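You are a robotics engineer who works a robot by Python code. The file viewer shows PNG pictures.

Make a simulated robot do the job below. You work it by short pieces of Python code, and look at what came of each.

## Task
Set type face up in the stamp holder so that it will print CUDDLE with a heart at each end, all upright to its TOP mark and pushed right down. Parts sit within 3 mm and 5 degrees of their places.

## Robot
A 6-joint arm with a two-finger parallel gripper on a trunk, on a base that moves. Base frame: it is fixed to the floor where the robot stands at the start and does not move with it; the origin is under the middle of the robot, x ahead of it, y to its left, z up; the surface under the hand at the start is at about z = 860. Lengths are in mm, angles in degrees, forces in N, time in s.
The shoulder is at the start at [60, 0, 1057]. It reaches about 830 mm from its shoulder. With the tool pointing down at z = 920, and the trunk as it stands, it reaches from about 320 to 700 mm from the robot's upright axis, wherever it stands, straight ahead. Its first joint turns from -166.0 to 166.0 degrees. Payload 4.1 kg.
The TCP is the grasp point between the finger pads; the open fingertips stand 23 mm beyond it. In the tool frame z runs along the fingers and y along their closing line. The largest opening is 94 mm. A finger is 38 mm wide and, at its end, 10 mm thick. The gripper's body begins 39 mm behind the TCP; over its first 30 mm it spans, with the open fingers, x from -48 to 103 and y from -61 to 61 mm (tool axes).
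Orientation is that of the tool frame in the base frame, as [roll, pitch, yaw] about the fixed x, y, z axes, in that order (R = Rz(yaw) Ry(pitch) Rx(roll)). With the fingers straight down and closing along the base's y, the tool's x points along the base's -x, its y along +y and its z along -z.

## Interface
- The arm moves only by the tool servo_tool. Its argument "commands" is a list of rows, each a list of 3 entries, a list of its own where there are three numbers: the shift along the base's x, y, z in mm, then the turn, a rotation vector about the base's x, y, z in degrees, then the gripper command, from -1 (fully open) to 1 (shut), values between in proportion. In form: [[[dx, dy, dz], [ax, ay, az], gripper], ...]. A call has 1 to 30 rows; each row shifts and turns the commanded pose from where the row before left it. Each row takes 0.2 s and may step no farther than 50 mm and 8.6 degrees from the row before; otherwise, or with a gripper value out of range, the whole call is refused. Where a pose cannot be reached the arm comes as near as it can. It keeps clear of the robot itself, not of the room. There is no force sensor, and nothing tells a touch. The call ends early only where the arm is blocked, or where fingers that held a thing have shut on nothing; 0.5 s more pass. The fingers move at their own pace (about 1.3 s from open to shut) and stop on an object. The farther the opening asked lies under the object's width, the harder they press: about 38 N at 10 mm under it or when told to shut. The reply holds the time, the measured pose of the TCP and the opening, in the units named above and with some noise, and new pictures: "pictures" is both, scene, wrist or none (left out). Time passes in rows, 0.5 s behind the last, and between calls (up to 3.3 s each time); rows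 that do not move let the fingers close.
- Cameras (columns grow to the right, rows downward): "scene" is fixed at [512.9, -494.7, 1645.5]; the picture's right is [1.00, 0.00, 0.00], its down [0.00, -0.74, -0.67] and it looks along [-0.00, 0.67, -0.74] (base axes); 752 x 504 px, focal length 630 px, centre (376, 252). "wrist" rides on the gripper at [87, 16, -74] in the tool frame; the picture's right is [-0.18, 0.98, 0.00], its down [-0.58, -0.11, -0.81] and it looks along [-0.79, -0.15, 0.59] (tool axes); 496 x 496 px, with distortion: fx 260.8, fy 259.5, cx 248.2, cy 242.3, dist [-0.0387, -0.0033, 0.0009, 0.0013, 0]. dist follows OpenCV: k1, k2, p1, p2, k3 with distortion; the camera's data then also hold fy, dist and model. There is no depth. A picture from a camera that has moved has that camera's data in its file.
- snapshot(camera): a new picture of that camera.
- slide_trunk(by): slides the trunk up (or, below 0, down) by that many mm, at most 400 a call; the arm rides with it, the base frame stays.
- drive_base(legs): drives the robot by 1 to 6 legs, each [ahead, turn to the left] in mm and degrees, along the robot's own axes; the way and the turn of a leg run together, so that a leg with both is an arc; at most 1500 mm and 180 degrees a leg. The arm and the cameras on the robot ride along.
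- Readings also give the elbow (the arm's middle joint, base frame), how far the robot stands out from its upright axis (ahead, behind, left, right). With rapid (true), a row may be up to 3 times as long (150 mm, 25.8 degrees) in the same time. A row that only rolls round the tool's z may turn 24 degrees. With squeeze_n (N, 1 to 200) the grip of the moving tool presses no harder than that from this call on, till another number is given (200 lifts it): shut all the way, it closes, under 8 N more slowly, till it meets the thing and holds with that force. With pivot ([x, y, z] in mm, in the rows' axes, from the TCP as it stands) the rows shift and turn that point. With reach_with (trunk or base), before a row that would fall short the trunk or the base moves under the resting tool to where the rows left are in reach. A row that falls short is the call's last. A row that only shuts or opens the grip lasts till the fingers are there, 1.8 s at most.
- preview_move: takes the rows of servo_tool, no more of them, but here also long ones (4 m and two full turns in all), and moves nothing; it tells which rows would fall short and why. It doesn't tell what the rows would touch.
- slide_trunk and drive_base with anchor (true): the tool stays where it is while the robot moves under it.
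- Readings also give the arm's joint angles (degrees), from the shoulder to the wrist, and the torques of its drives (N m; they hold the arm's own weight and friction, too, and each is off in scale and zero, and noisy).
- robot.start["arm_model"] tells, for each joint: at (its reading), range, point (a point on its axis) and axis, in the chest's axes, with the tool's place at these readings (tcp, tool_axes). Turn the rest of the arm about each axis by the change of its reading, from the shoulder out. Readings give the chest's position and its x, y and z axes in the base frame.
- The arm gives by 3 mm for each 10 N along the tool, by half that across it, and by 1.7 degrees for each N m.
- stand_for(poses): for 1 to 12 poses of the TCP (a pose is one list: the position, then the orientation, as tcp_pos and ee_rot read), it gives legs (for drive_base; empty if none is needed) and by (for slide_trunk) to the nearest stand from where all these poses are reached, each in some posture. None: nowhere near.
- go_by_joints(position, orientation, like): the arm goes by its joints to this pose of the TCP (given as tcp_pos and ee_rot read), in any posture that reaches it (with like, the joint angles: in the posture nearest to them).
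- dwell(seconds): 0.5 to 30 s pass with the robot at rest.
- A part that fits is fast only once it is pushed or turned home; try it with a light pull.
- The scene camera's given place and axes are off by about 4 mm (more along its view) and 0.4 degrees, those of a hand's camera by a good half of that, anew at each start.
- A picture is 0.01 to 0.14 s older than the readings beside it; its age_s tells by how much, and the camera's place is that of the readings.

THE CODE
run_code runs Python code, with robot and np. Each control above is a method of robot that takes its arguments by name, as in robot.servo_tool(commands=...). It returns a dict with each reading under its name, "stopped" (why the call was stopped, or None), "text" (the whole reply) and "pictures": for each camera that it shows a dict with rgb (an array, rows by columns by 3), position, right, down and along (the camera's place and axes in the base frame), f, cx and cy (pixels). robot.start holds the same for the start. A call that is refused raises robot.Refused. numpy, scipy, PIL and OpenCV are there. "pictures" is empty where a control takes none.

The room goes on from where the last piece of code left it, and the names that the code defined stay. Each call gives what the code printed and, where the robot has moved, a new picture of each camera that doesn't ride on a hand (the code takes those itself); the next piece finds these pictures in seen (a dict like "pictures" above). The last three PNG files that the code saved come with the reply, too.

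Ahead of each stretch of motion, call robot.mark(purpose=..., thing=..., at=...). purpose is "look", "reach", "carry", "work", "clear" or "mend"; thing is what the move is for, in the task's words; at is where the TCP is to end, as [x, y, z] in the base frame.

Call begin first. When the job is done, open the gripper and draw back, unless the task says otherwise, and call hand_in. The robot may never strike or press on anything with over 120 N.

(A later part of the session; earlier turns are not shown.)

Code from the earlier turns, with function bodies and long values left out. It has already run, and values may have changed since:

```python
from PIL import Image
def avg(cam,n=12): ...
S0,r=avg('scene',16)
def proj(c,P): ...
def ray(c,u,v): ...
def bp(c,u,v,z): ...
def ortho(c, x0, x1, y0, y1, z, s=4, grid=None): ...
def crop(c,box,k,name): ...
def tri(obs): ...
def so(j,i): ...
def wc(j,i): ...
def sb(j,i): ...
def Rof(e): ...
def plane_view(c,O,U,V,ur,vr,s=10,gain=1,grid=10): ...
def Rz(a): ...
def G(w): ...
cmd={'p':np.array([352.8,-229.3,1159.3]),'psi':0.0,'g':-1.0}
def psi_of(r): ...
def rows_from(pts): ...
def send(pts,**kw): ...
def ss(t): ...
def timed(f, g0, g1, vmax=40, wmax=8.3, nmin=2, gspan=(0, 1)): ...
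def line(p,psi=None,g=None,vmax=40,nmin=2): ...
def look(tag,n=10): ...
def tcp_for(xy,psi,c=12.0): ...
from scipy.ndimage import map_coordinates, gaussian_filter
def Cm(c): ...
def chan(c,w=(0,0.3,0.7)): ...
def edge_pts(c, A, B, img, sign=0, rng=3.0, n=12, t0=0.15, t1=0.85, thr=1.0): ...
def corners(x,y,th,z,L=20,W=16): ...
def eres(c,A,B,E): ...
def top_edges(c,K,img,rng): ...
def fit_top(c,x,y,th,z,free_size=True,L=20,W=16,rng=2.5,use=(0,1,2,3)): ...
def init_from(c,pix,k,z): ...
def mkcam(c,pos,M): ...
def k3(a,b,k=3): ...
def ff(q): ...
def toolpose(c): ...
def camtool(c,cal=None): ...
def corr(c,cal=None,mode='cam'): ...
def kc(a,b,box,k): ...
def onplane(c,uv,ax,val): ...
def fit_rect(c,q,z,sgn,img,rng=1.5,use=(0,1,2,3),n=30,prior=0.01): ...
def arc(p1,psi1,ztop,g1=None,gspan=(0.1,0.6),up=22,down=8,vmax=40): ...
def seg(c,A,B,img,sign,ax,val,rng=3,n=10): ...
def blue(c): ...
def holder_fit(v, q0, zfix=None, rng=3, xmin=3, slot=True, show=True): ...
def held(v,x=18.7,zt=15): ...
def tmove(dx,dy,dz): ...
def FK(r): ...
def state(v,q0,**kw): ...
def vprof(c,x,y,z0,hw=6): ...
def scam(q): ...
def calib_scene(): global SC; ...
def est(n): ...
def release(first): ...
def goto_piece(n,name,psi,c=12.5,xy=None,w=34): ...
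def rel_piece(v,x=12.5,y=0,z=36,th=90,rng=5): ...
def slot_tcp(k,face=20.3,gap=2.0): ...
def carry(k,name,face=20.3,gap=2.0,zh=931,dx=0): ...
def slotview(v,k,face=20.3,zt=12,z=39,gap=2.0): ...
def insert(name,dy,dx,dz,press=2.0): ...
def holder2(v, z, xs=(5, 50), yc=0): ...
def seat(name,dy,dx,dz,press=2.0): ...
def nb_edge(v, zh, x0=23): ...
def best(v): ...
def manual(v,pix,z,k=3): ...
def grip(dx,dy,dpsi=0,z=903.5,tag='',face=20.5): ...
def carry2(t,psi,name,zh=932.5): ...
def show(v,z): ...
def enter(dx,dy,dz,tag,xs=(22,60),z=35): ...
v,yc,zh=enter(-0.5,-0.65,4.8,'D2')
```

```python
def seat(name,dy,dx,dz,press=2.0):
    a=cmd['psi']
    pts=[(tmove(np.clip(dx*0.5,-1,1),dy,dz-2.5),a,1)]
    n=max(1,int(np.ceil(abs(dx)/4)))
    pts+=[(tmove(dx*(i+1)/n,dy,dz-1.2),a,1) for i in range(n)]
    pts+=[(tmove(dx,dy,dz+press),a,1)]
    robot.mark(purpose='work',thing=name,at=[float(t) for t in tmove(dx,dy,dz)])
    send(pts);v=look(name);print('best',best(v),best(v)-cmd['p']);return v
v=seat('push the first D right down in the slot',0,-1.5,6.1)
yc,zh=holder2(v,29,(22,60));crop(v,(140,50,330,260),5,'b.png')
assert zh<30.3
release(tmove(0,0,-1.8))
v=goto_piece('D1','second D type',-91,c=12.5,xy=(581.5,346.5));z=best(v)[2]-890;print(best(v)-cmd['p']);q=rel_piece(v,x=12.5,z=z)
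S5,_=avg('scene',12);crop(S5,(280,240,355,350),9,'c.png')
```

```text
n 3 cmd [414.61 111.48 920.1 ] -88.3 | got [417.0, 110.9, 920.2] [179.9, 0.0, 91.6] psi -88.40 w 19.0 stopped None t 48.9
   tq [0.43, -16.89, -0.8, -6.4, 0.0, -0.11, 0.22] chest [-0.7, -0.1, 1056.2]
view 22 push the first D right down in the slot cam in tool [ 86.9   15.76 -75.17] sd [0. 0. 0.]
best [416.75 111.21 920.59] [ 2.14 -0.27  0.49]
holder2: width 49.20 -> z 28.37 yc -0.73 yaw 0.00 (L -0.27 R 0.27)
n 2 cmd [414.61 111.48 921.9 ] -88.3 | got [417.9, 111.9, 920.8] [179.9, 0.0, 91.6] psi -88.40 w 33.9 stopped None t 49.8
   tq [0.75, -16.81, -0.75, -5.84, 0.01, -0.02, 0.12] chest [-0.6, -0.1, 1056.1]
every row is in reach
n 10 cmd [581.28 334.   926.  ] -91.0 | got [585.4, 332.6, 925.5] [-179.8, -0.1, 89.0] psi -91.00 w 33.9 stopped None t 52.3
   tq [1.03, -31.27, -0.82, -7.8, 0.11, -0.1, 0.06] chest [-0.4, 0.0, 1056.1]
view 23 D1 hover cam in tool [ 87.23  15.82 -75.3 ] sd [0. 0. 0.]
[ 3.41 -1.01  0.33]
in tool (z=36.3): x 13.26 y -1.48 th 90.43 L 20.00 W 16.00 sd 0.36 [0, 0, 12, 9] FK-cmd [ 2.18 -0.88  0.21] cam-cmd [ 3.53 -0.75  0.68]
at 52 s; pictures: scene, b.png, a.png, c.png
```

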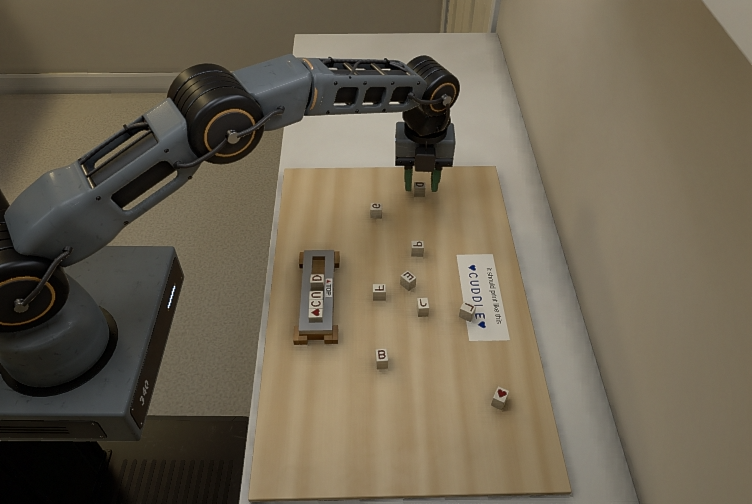

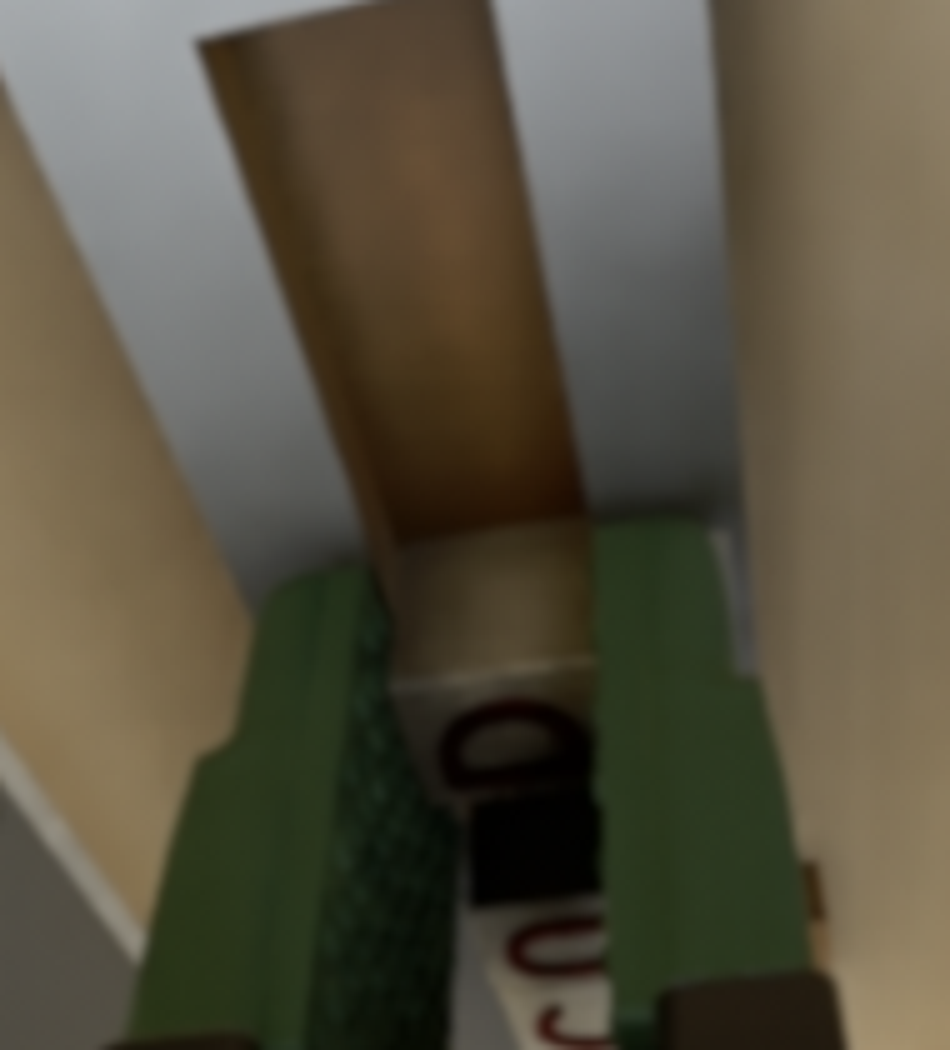

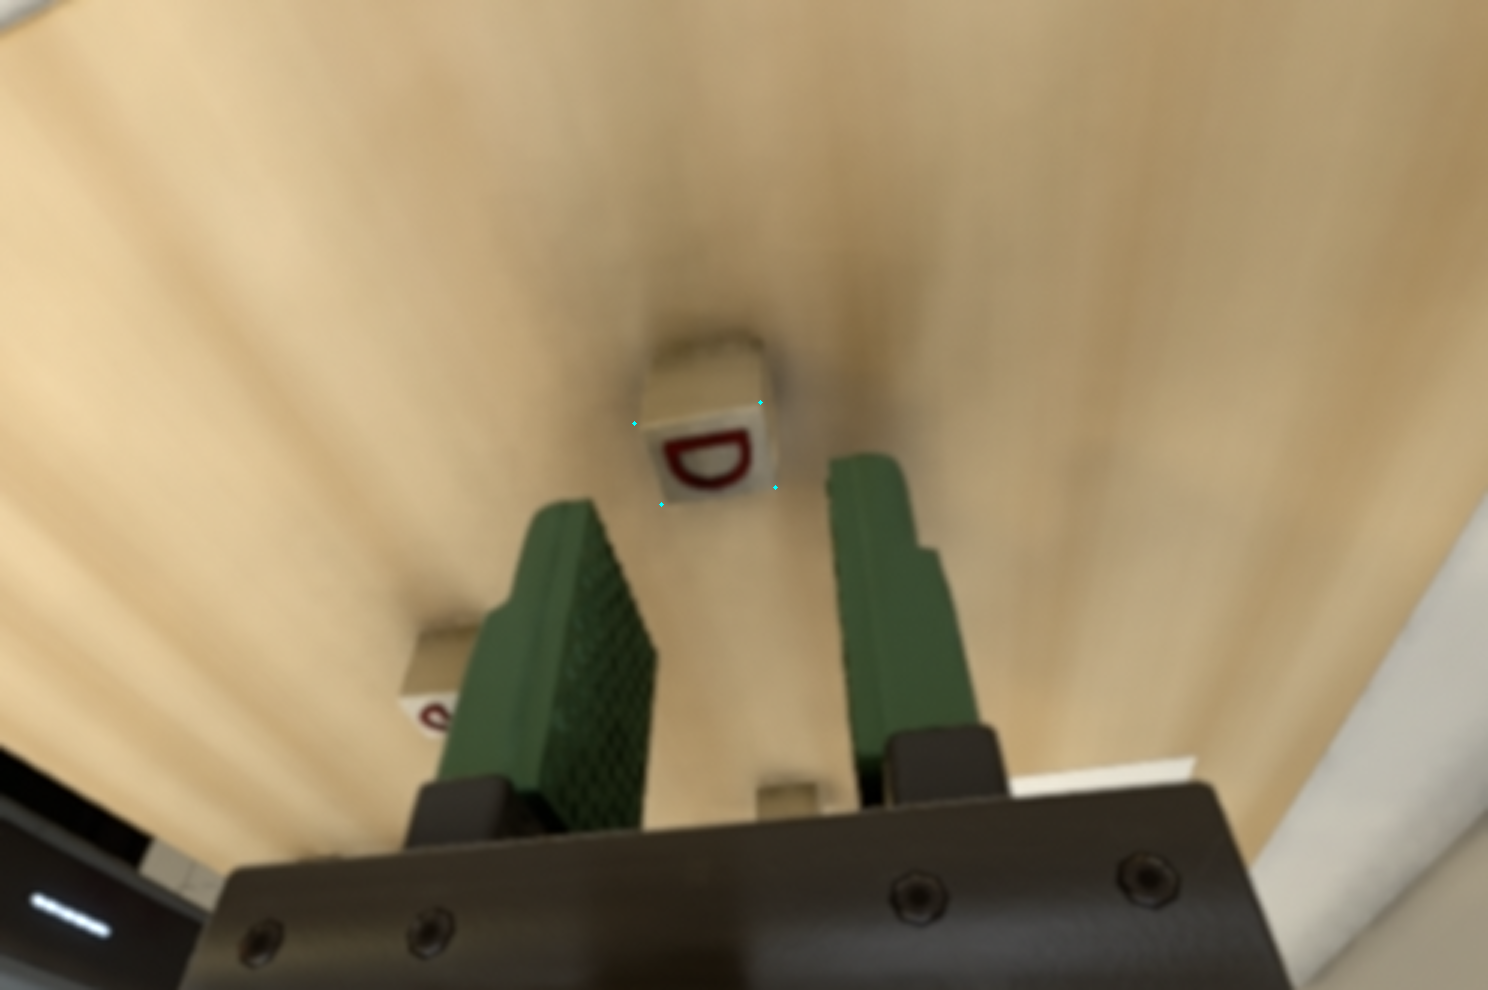

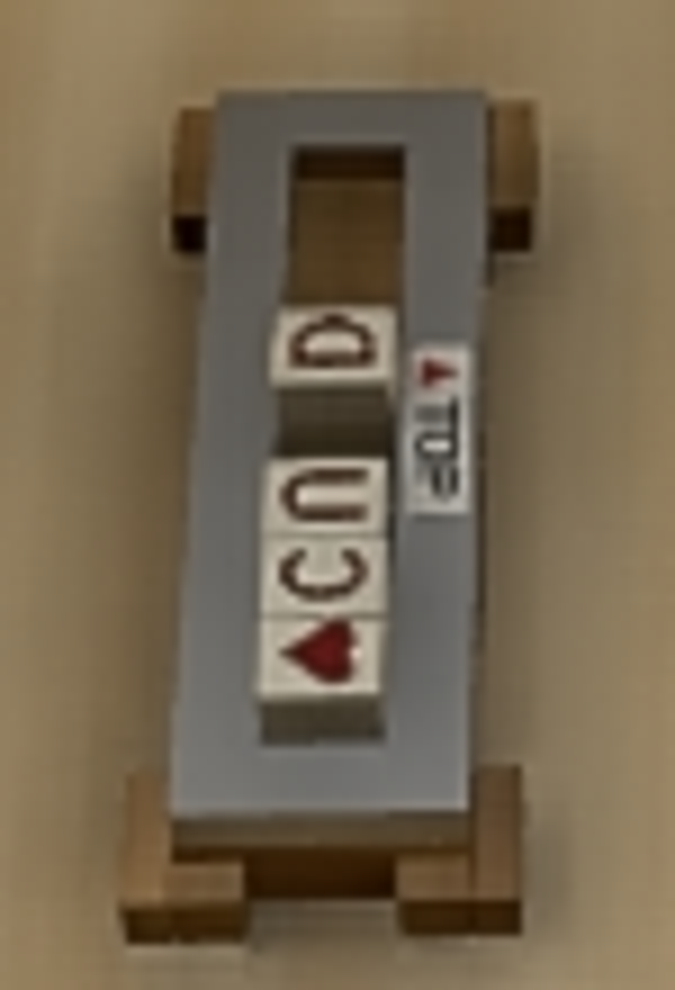

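```python
def rowprof(S,z,offs=(-8.3,8.3),y0=25,y1=190,thr=1.0):
    c=mkcam(S,SC['position'],Cm(SC));ys=np.arange(y0,y1,0.1)
    P=np.array([[[415.4-0.035*(y-109)+d,y+d*0.035,z] for d in offs] for y in ys]);uv=proj(c,P)
    pr=map_coordinates(chan(S),[uv[...,1],uv[...,0]],order=3).mean(1);g=np.gradient(pr)
    return [(round(float(ys[i]),1),round(float(g[i]),1)) for i in range(1,len(g)-1) if abs(g[i])>thr and abs(g[i])>=abs(g[i-1]) and abs(g[i])>=abs(g[i+1])]
print('rim empty',rowprof(S0,892,np.arange(-8,9.)));print('rim now',rowprof(S5,892,np.arange(-8,9.),thr=1.5));print('tops',rowprof(S5,906.3))
manual(v,[(640,427),(760,404),(775,487),(665,503)],z)
v=grip(0.2,-0.8,0,904,'D1',20.5)
```

```text
rim empty [(30.9, 4.1), (44.7, -2.6), (165.7, -1.9), (173.8, 3.6), (187.1, 1.9)]
rim now [(30.8, 2.5), (43.7, -2.8), (53.8, 5.4), (56.3, -3.6), (66.4, 1.7), (70.6, 3.4), (73.3, -3.4), (76.5, 2.6), (83.3, 2.4), (85.5, -2.5), (87.4, 3.1), (89.6, -5.6), (93.0, 3.3), (97.2, -3.4), (100.5, 5.3), (103.0, -7.5), (119.9, 4.8), (122.8, -5.7), (126.3, 3.5), (129.9, -2.2), (132.9, 2.0), (136.5, -3.9), (165.6, -1.5), (173.7, 2.7), (187.0, 1.9)]
tops [(33.5, -1.8), (43.4, 4.4), (45.8, -1.0), (57.8, -2.9), (60.0, 2.9), (74.2, -1.5), (76.4, 1.8), (91.4, -5.6), (107.9, 3.8), (111.1, -1.2), (124.2, -3.4), (161.0, 1.8), (174.1, 1.9)]
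manual [13.01 -1.15 36.33] th 89.7 L 19.2 [ 20.5 -10.8  20.9   8.5   5.2   8.4   5.5 -10.7]
   fit [13.26 -1.48 90.43 20.   16.  ] 0.36 [0, 0, 12, 9]
   world [583.77 346.02 890.  ] psi for it -90.7
n 4 cmd [580.49 334.22 904.  ] -91.0 | got [582.2, 333.1, 903.8] [-179.9, -0.1, 89.0] psi -91.00 w 19.0 stopped None t 54.4
   tq [0.22, -30.21, -0.75, -8.17, -0.01, -0.05, 0.16] chest [-0.6, 0.0, 1056.1]
view 24 D1 gripped cam in tool [ 87.63  16.45 -74.58] sd [0. 0. 0.]
best [582.36 333.63 904.21] [ 1.87 -0.58  0.21]
held: yl -10.01 yr 10.26 yc 0.13 yl_low -9.95 ztop 13.63 zbot 34.93
at 54 s; pictures: scene, a.png, b.png
```

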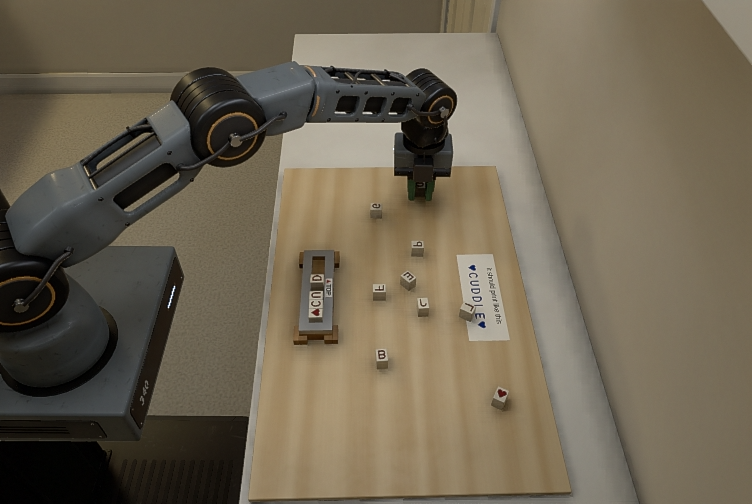

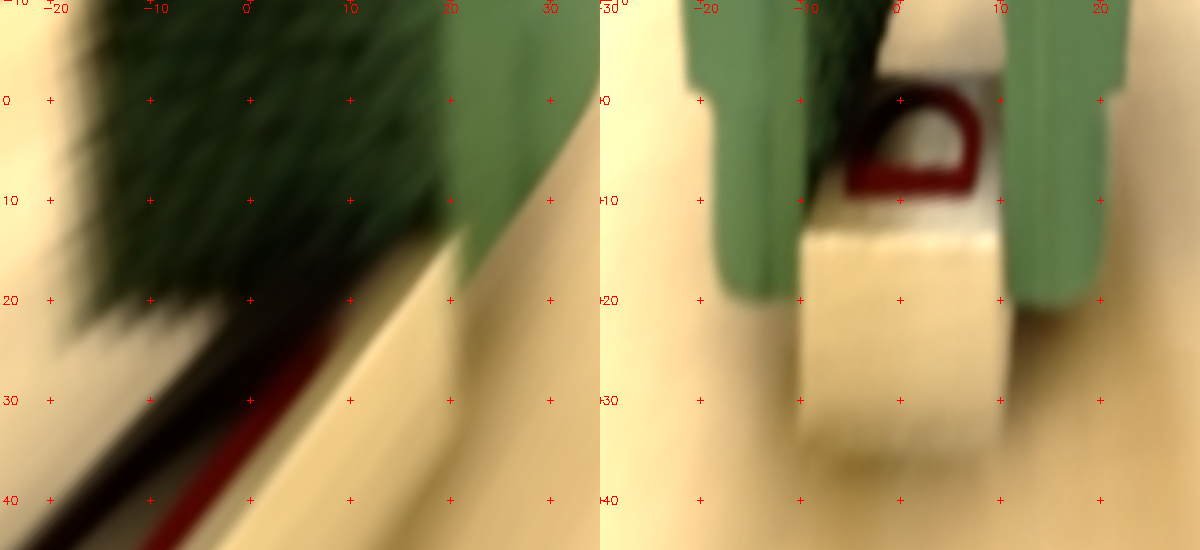

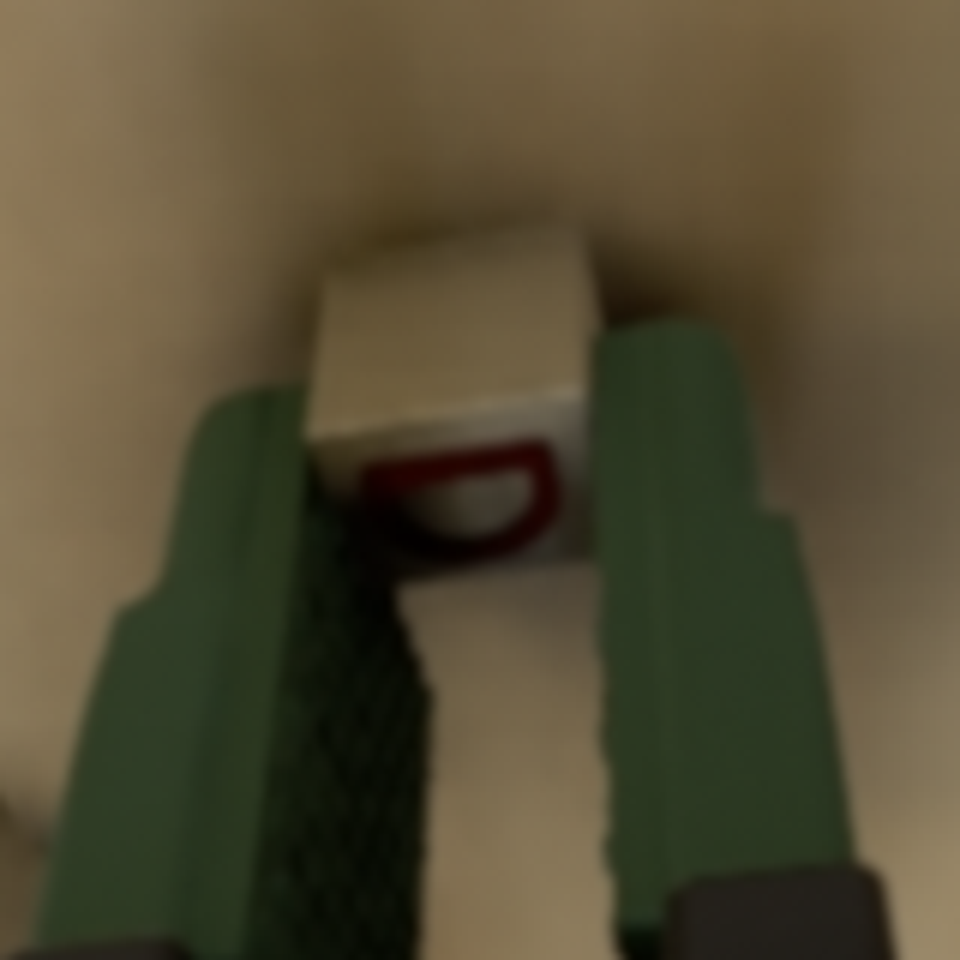

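```python
v=carry2([413.5,147],91.7,'second D type, to the slot beside the first D',931.8)
yc,zh=holder2(v,39.5,(5,60));held(v,21,13);nb_edge(v,zh);show(v,zh)
```

```text
every row is in reach
n 28 cmd [413.5 147.  931.8] 91.7 | got [416.4, 147.0, 930.9] [180.0, 0.1, -88.2] psi 91.80 w 19.0 stopped None t 60.5
   tq [1.05, -17.84, -0.87, -5.68, -0.02, -0.07, 0.08] chest [-0.5, -0.1, 1056.1]
view 25 second D type, to the slot beside the first D over slot cam in tool [ 85.67  17.4  -73.85] sd [0. 0. 0.]
best [415.78 147.49 930.86] [ 2.28  0.49 -0.94]
holder2: width 49.20 -> z 38.81 yc -0.18 yaw 0.00 (L 0.00 R 0.00)
held: yl -9.70 yr 10.30 yc 0.30 yl_low -9.60 ztop 13.22 zbot 34.12
neighbour face x 24.24 10
at 60 s; pictures: scene, b.png, a.png, c.png
```

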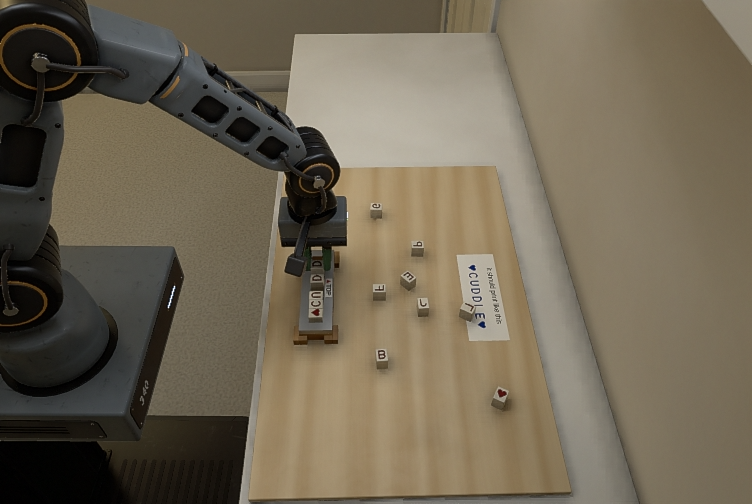

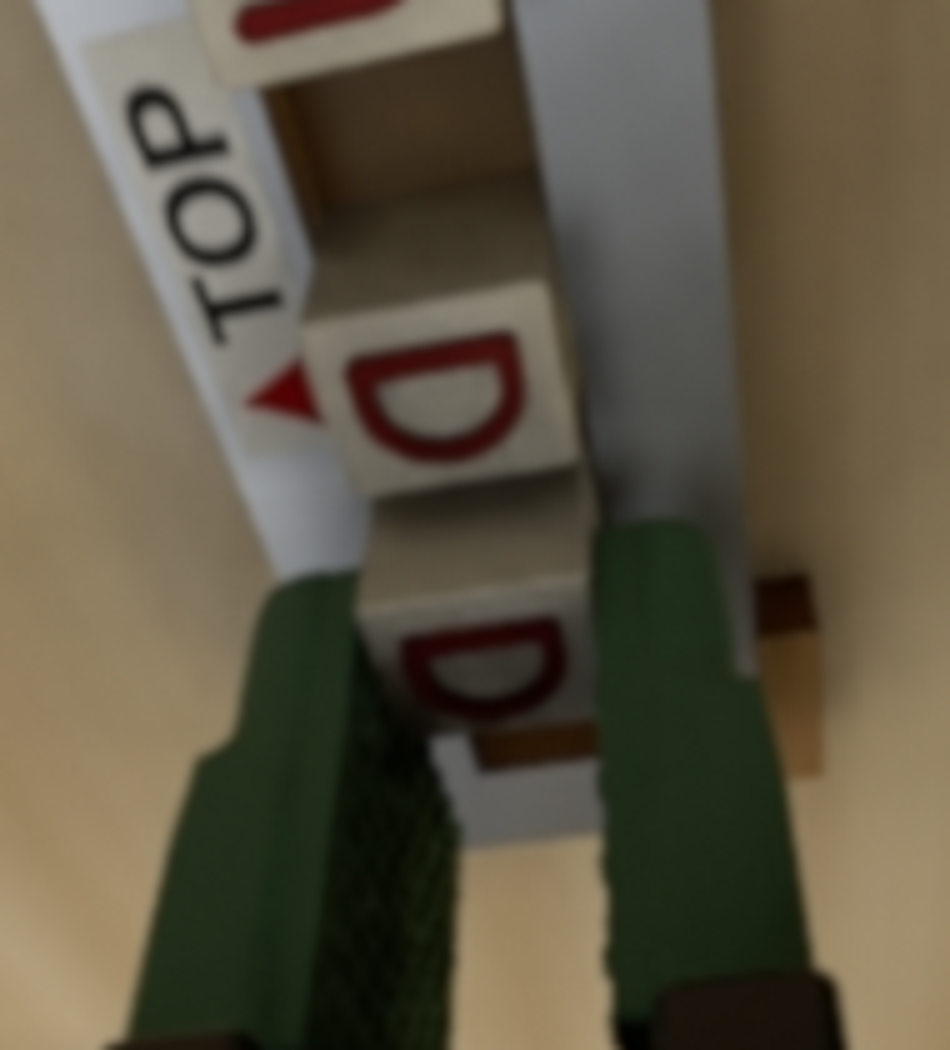

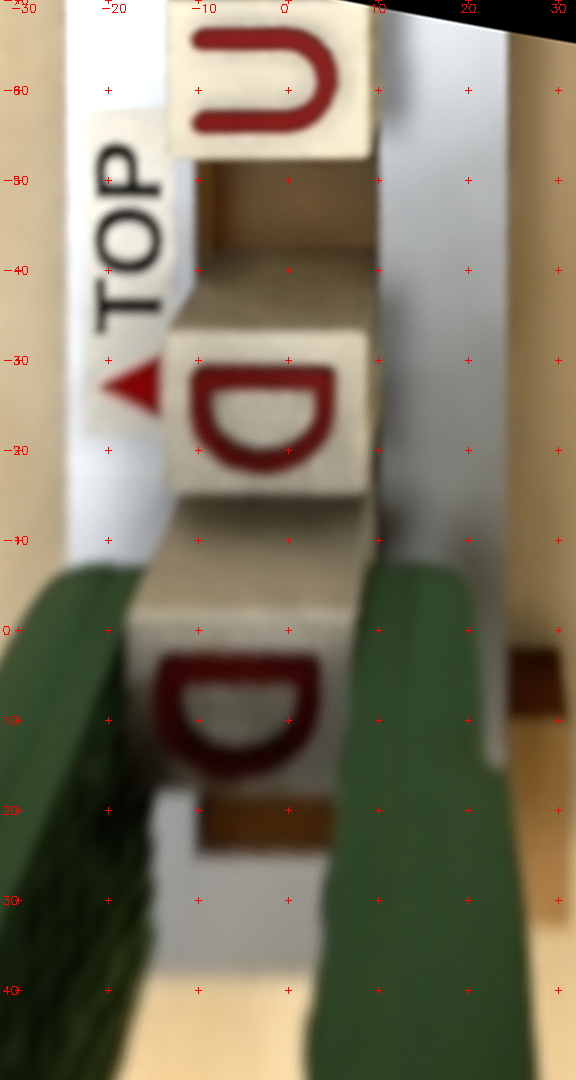

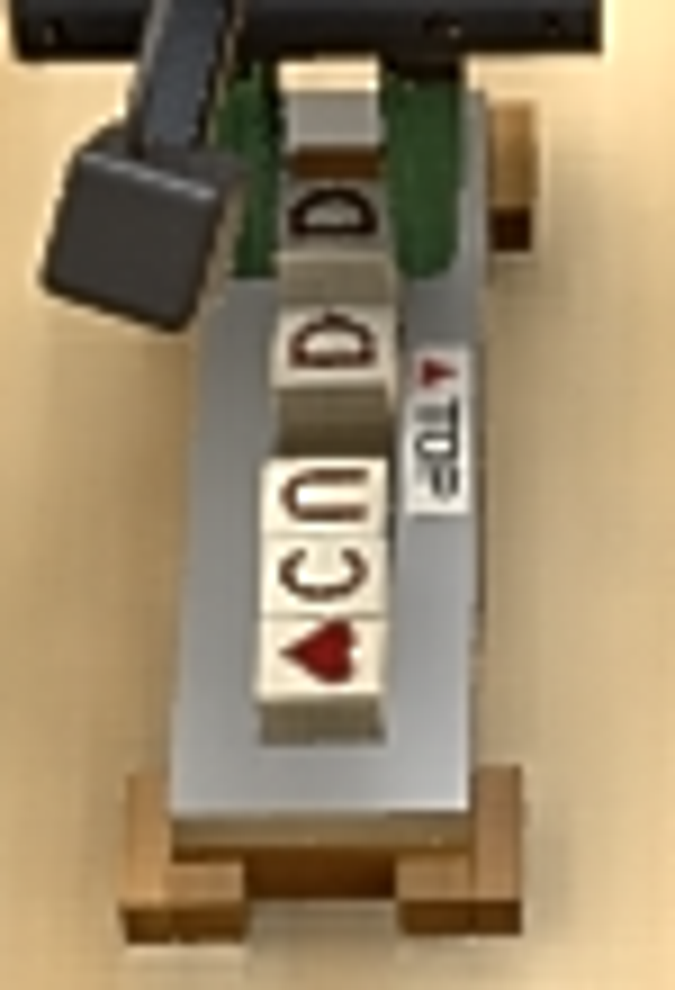

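```python
v,yc,zh=enter(0.5,0.3,5.2,'D1',(5,60),33.6);nb_edge(v,zh);nb_edge(v,zh,39.5);nb_edge(v,zh,56)
```

```text
n 3 cmd [413.21 146.49 926.6 ] 91.7 | got [415.7, 147.1, 926.5] [180.0, 0.1, -88.2] psi 91.80 w 19.0 stopped None t 61.4
   tq [0.43, -17.3, -0.88, -5.56, -0.05, -0.06, 0.14] chest [-0.6, -0.1, 1056.1]
view 26 D1 entering cam in tool [ 87.09  16.75 -73.95] sd [0. 0. 0.]
best [415.44 146.71 926.11] [ 2.23  0.22 -0.49]
holder2: width 49.00 -> z 33.38 yc -0.56 yaw 0.00 (L 0.00 R 0.00)
neighbour face x 23.48 10
neighbour face x 39.30 10
neighbour face x 55.95 10
at 61 s; pictures: scene, b.png
```

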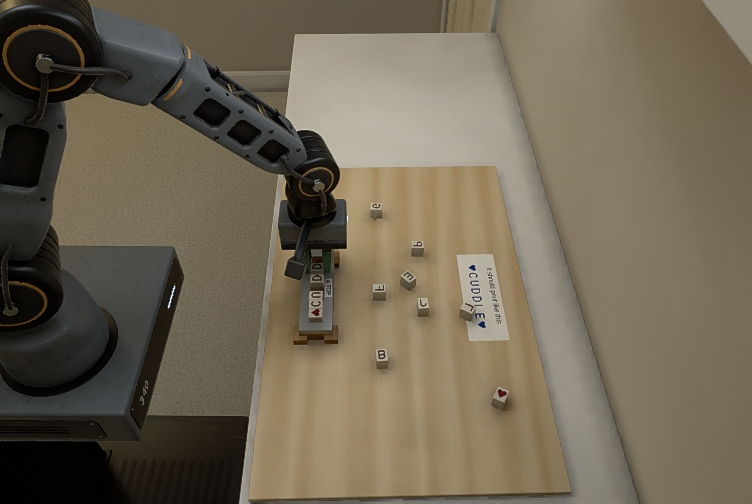

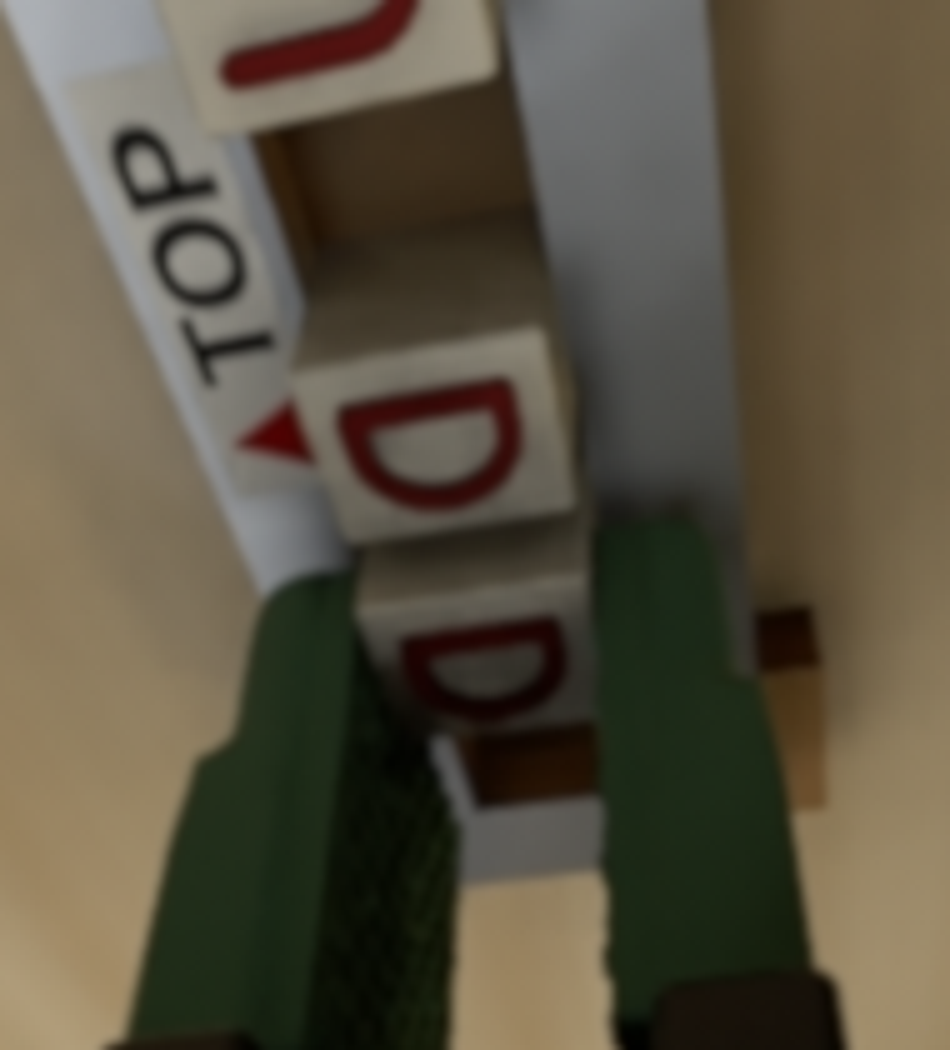

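```python
v=seat('slide both D types up to the U and push right down',0,19.4,6.1)
yc,zh=holder2(v,27.3,(5,60));show(v,zh)
```

```text
n 7 cmd [413.79 127.1  918.5 ] 91.7 | got [415.7, 127.0, 920.6] [-179.9, 0.0, -88.2] psi 91.80 w 19.0 stopped None t 63.0
   tq [1.98, -13.34, -1.11, -4.2, -0.22, -0.14, 0.08] chest [-0.8, 0.0, 1056.3]
view 27 slide both D types up to the U and push right down cam in tool [ 86.34  15.99 -74.13] sd [0. 0. 0.]
best [415.72 126.98 920.44] [ 1.93 -0.12  1.94]
holder2: width 48.70 -> z 27.72 yc -0.58 yaw 0.00 (L 0.00 R 0.00)
at 63 s; pictures: scene, b.png, a.png, c.png
```

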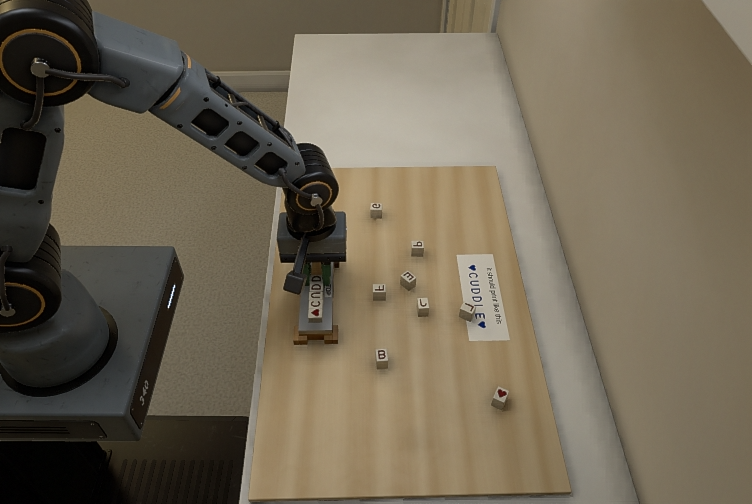

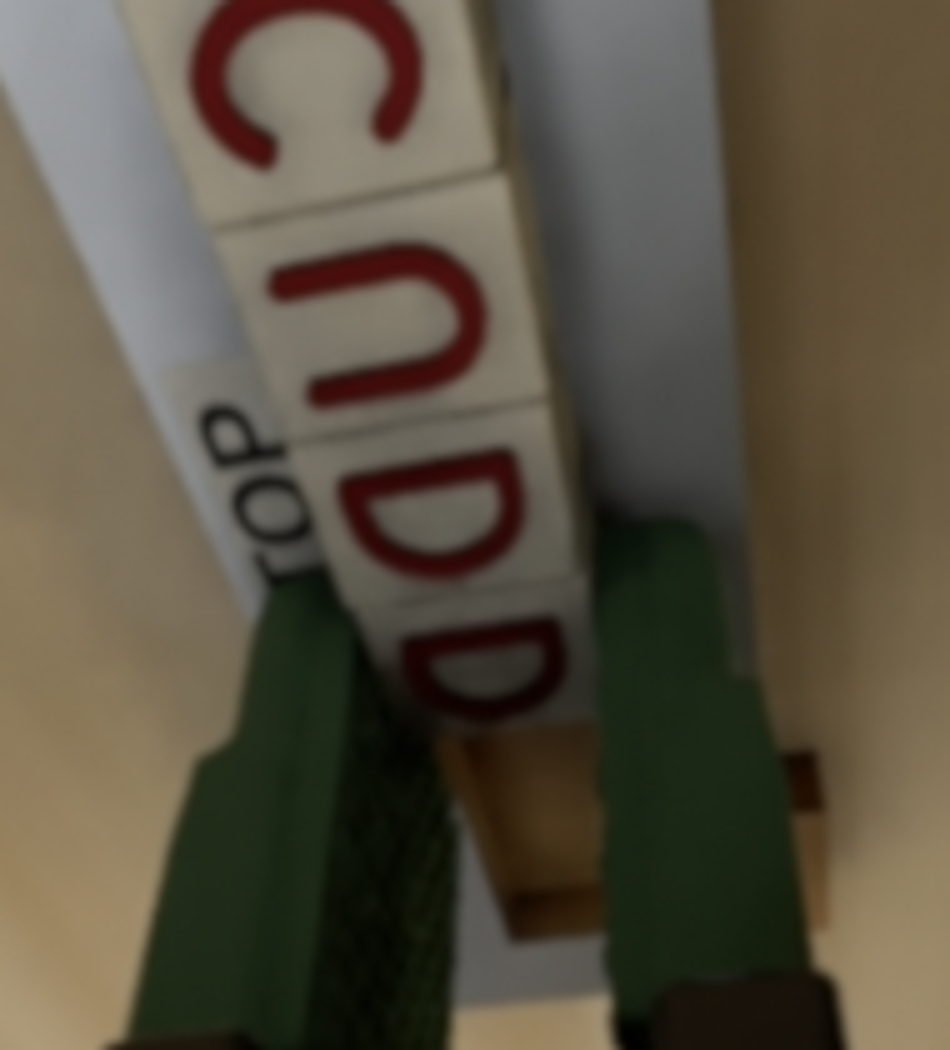

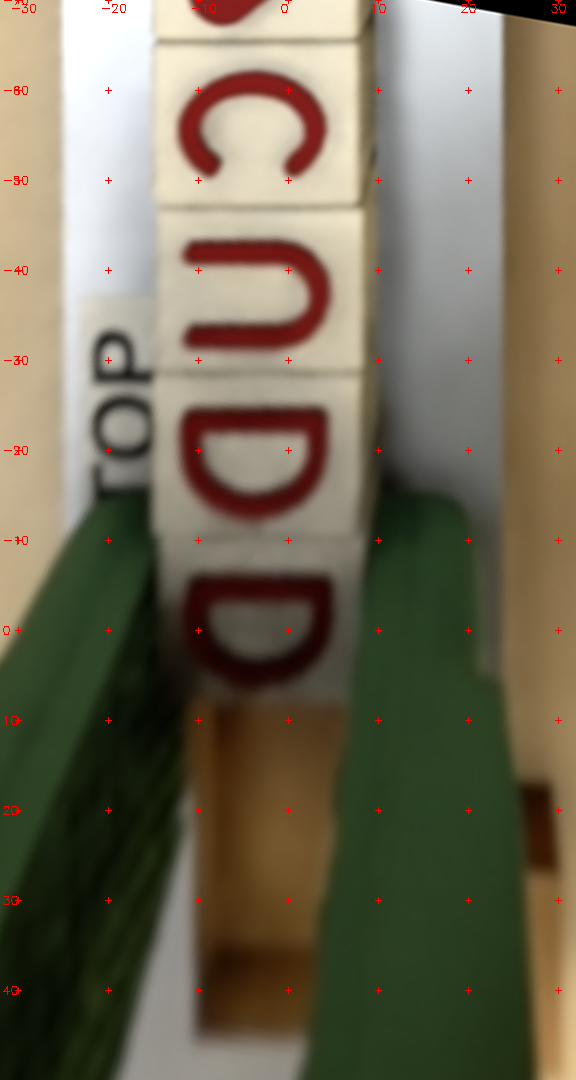

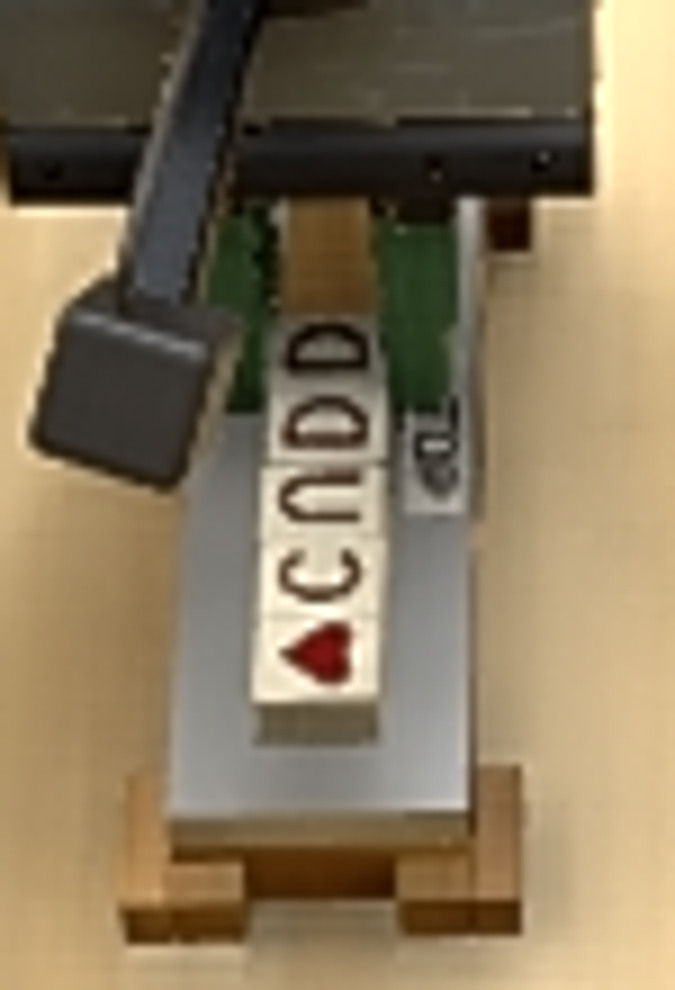

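```python
release(tmove(-0.4,0,-1.8))
v=goto_piece('L','L type',61,c=-12.5,xy=(643.4-1.7,74.9));z=best(v)[2]-890;print(best(v),best(v)-cmd['p']);q=rel_piece(v,x=-12.5,z=z)
Image.fromarray(plane_view(camtool(v),[0,0,z],[0,1,0],[-1,0,0],(-30,30),(-20,40),14,1.8,5)).save('b.png')
```

```text
n 2 cmd [413.78 127.5  920.3 ] 91.7 | got [415.1, 127.1, 919.2] [-179.9, 0.1, -88.2] psi 91.80 w 33.9 stopped None t 63.9
   tq [0.49, -17.1, -0.83, -6.23, 0.04, -0.05, 0.15] chest [-0.6, -0.1, 1056.1]
every row is in reach
n 9 cmd [635.64  63.97 926.  ] 61.0 | got [636.9, 61.6, 926.8] [-180.0, -0.1, -119.0] psi 61.00 w 33.9 stopped None t 66.2
   tq [0.45, -28.41, -1.05, -7.61, 0.08, 0.05, 0.21] chest [-0.6, -0.1, 1056.2]
view 28 L hover cam in tool [ 85.89  16.72 -73.65] sd [0. 0. 0.]
[636.93  62.25 926.45] [ 1.29 -1.72  0.45]
in tool (z=36.4): x -11.97 y 0.11 th 93.72 L 20.00 W 11.75 sd 0.32 [10, 5, 12, 0] FK-cmd [ 1.09 -1.61 -0.27] cam-cmd [ 0.92 -1.28  0.32]
at 66 s; pictures: scene, a.png, b.png
```

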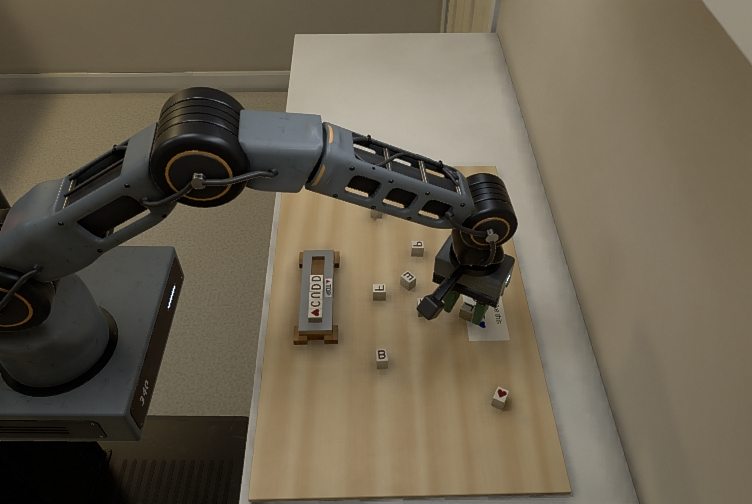

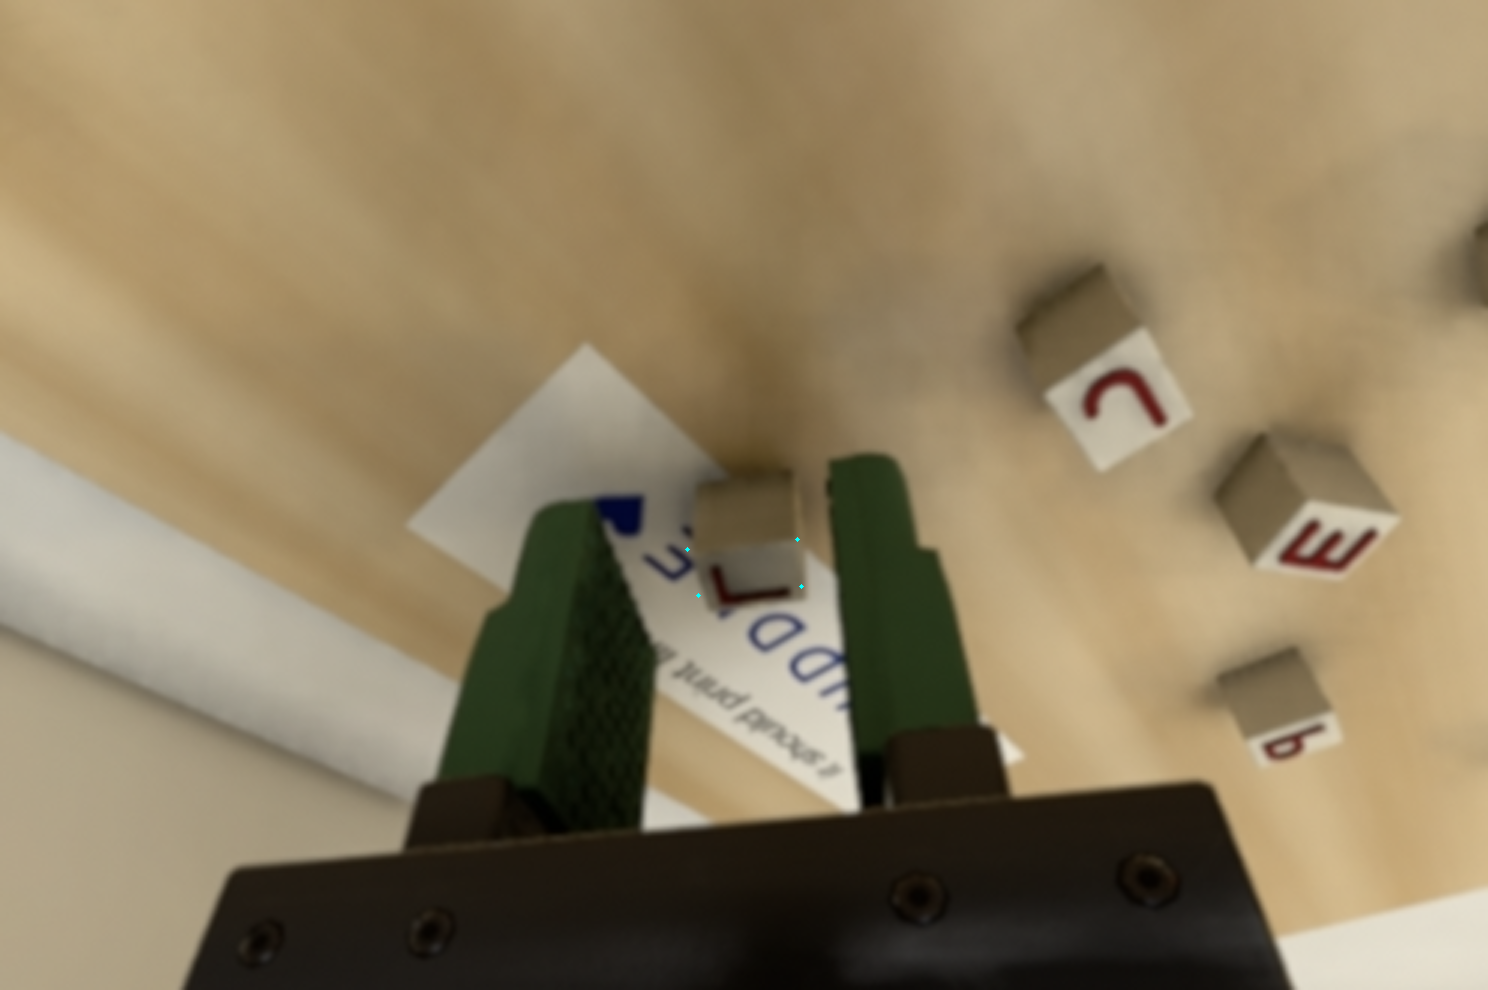

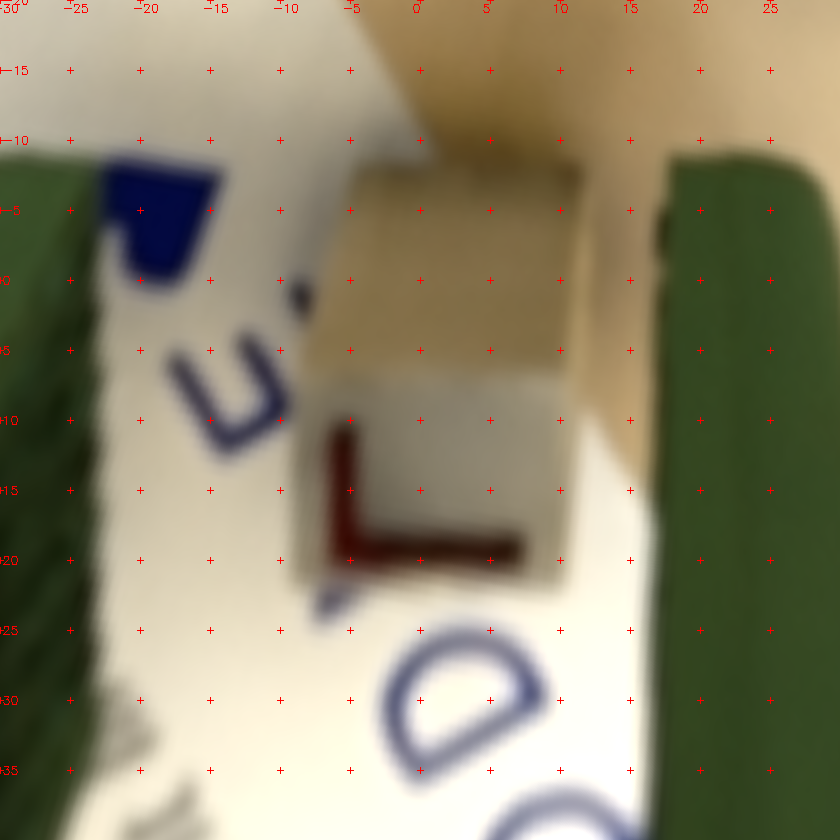

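```python
v=grip(-0.3,0.6,-0.8,904,'L',-5)
def heldf(v,zt):
    # near top edge of a piece held at the far edge; x from its height, y from the left edge
    ct=camtool(v);rb=chan(v,(1,0,-1))
    P=seg(ct,[-5,-6,zt],[-5,5,zt],rb*3,0,2,zt,5);x=np.median(P[:,0]);print('near top edge x %.2f (top z %.1f)'%(x,zt),len(P));return x
heldf(v,best(v)[2]-890.8)
```

```text
n 4 cmd [635.26  64.52 904.  ] 60.2 | got [637.5, 65.0, 904.0] [-180.0, -0.2, -119.7] psi 60.30 w 18.9 stopped None t 68.2
   tq [0.68, -28.37, -0.72, -7.11, -0.02, -0.01, 0.16] chest [-0.6, -0.1, 1056.1]
view 29 L gripped cam in tool [ 88.19  17.31 -74.19] sd [0. 0. 0.]
best [636.79  64.53 904.06] [1.53 0.01 0.06]
held: yl -9.39 yr nan yc nan yl_low -10.06 ztop 13.34 zbot 32.89
near top edge x -4.96 (top z 13.3) 10
at 68 s; pictures: scene, a.png, b.png
```

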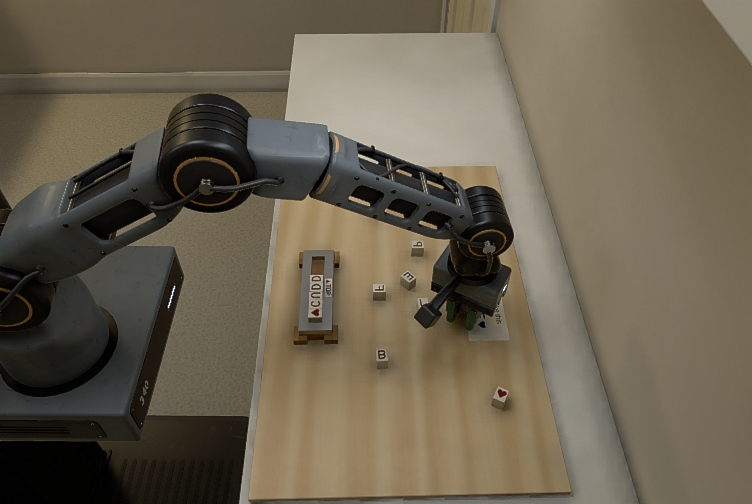

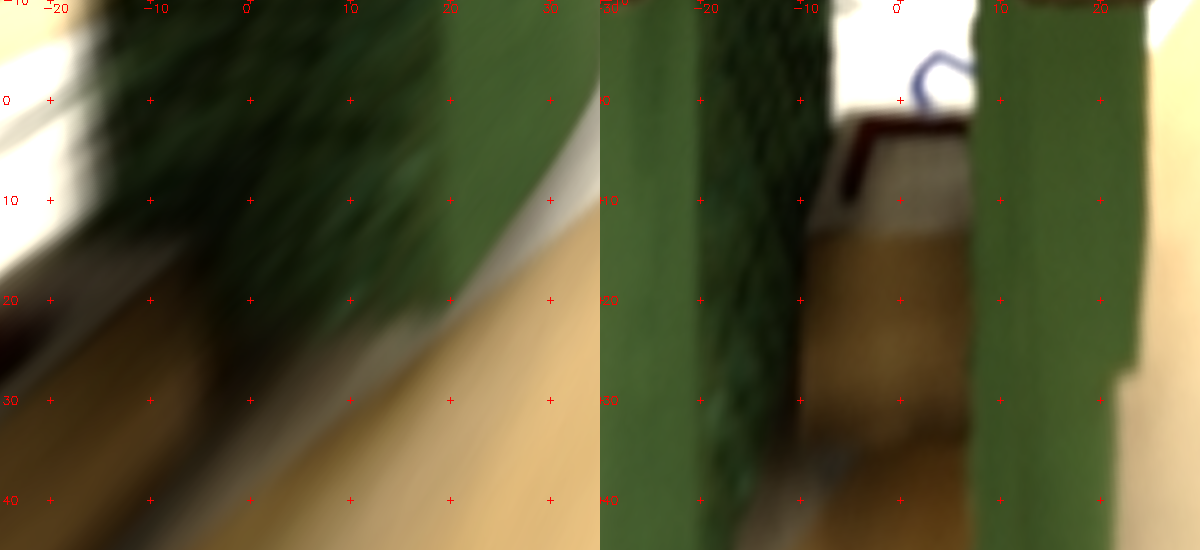

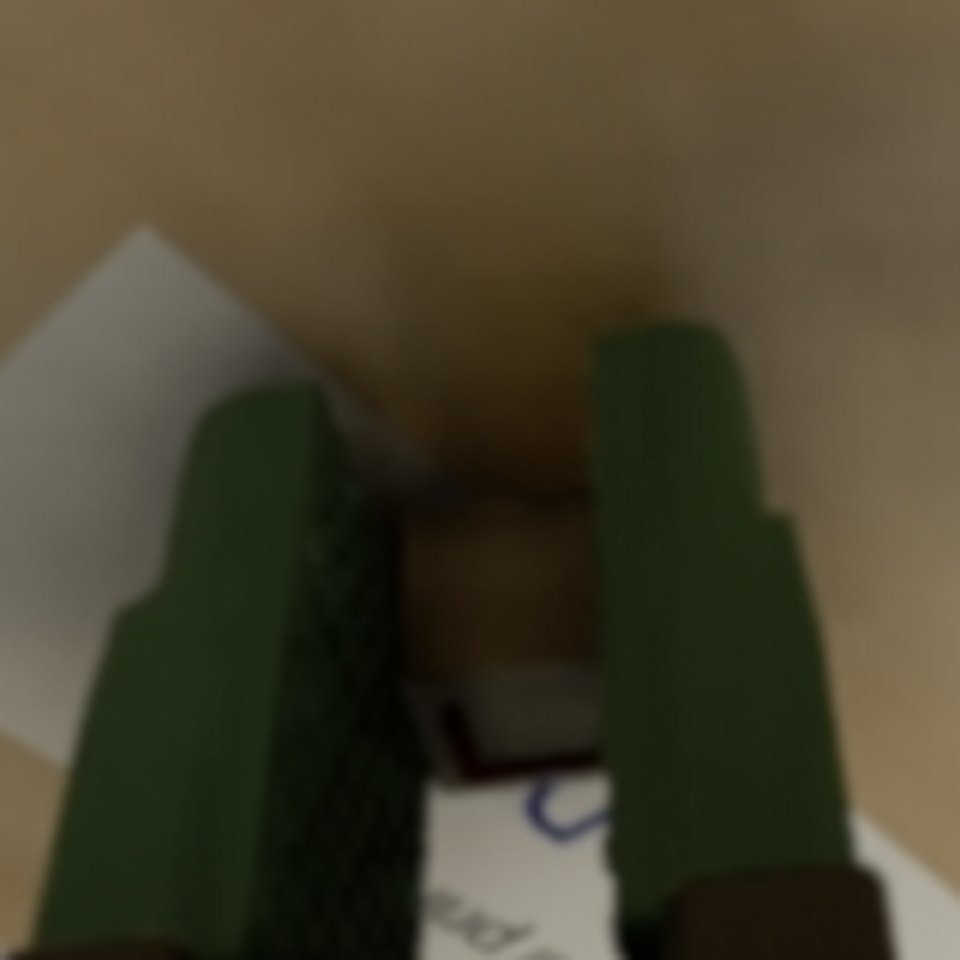

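```python
v=carry2([413.5,145.3],-88.3,'L type, to the sixth place from the right',932.3)
yc,zh=holder2(v,39.5,(10,38));show(v,zh)
def slot_end(v,zh,x0):
    ct=camtool(v);P=seg(ct,[x0,-8,zh],[x0,5,zh],blue(v),0,2,zh,6);x=np.median(P[:,0]);print('slot end x %.2f'%x,len(P));return x
xe=slot_end(v,zh,26.7);q=holder_fit(v,[xe+14,yc,0,zh],slot=False,xmin=10)
```

```text
every row is in reach
n 24 cmd [413.5 145.3 932.3] -88.3 | got [413.0, 144.4, 931.7] [180.0, -0.1, 91.8] psi -88.20 w 18.9 stopped None t 73.4
   tq [0.88, -18.15, -0.89, -6.05, 0.02, -0.01, 0.09] chest [-0.5, -0.1, 1056.1]
view 30 L type, to the sixth place from the right over slot cam in tool [ 87.14  16.94 -74.05] sd [0. 0. 0.]
best [413.4  144.73 931.68] [-0.1  -0.57 -0.62]
holder2: width 48.70 -> z 39.97 yc 1.12 yaw -0.22 (L 0.00 R -0.45)
slot end x 24.95 10
holder: outer end x 38.93  slot end 24.93  yc 1.11 yaw -0.13 z 40.04 res [-0.09, 0.01, 0.01] sd 0.26
at 73 s; pictures: scene, b.png, a.png, c.png
```

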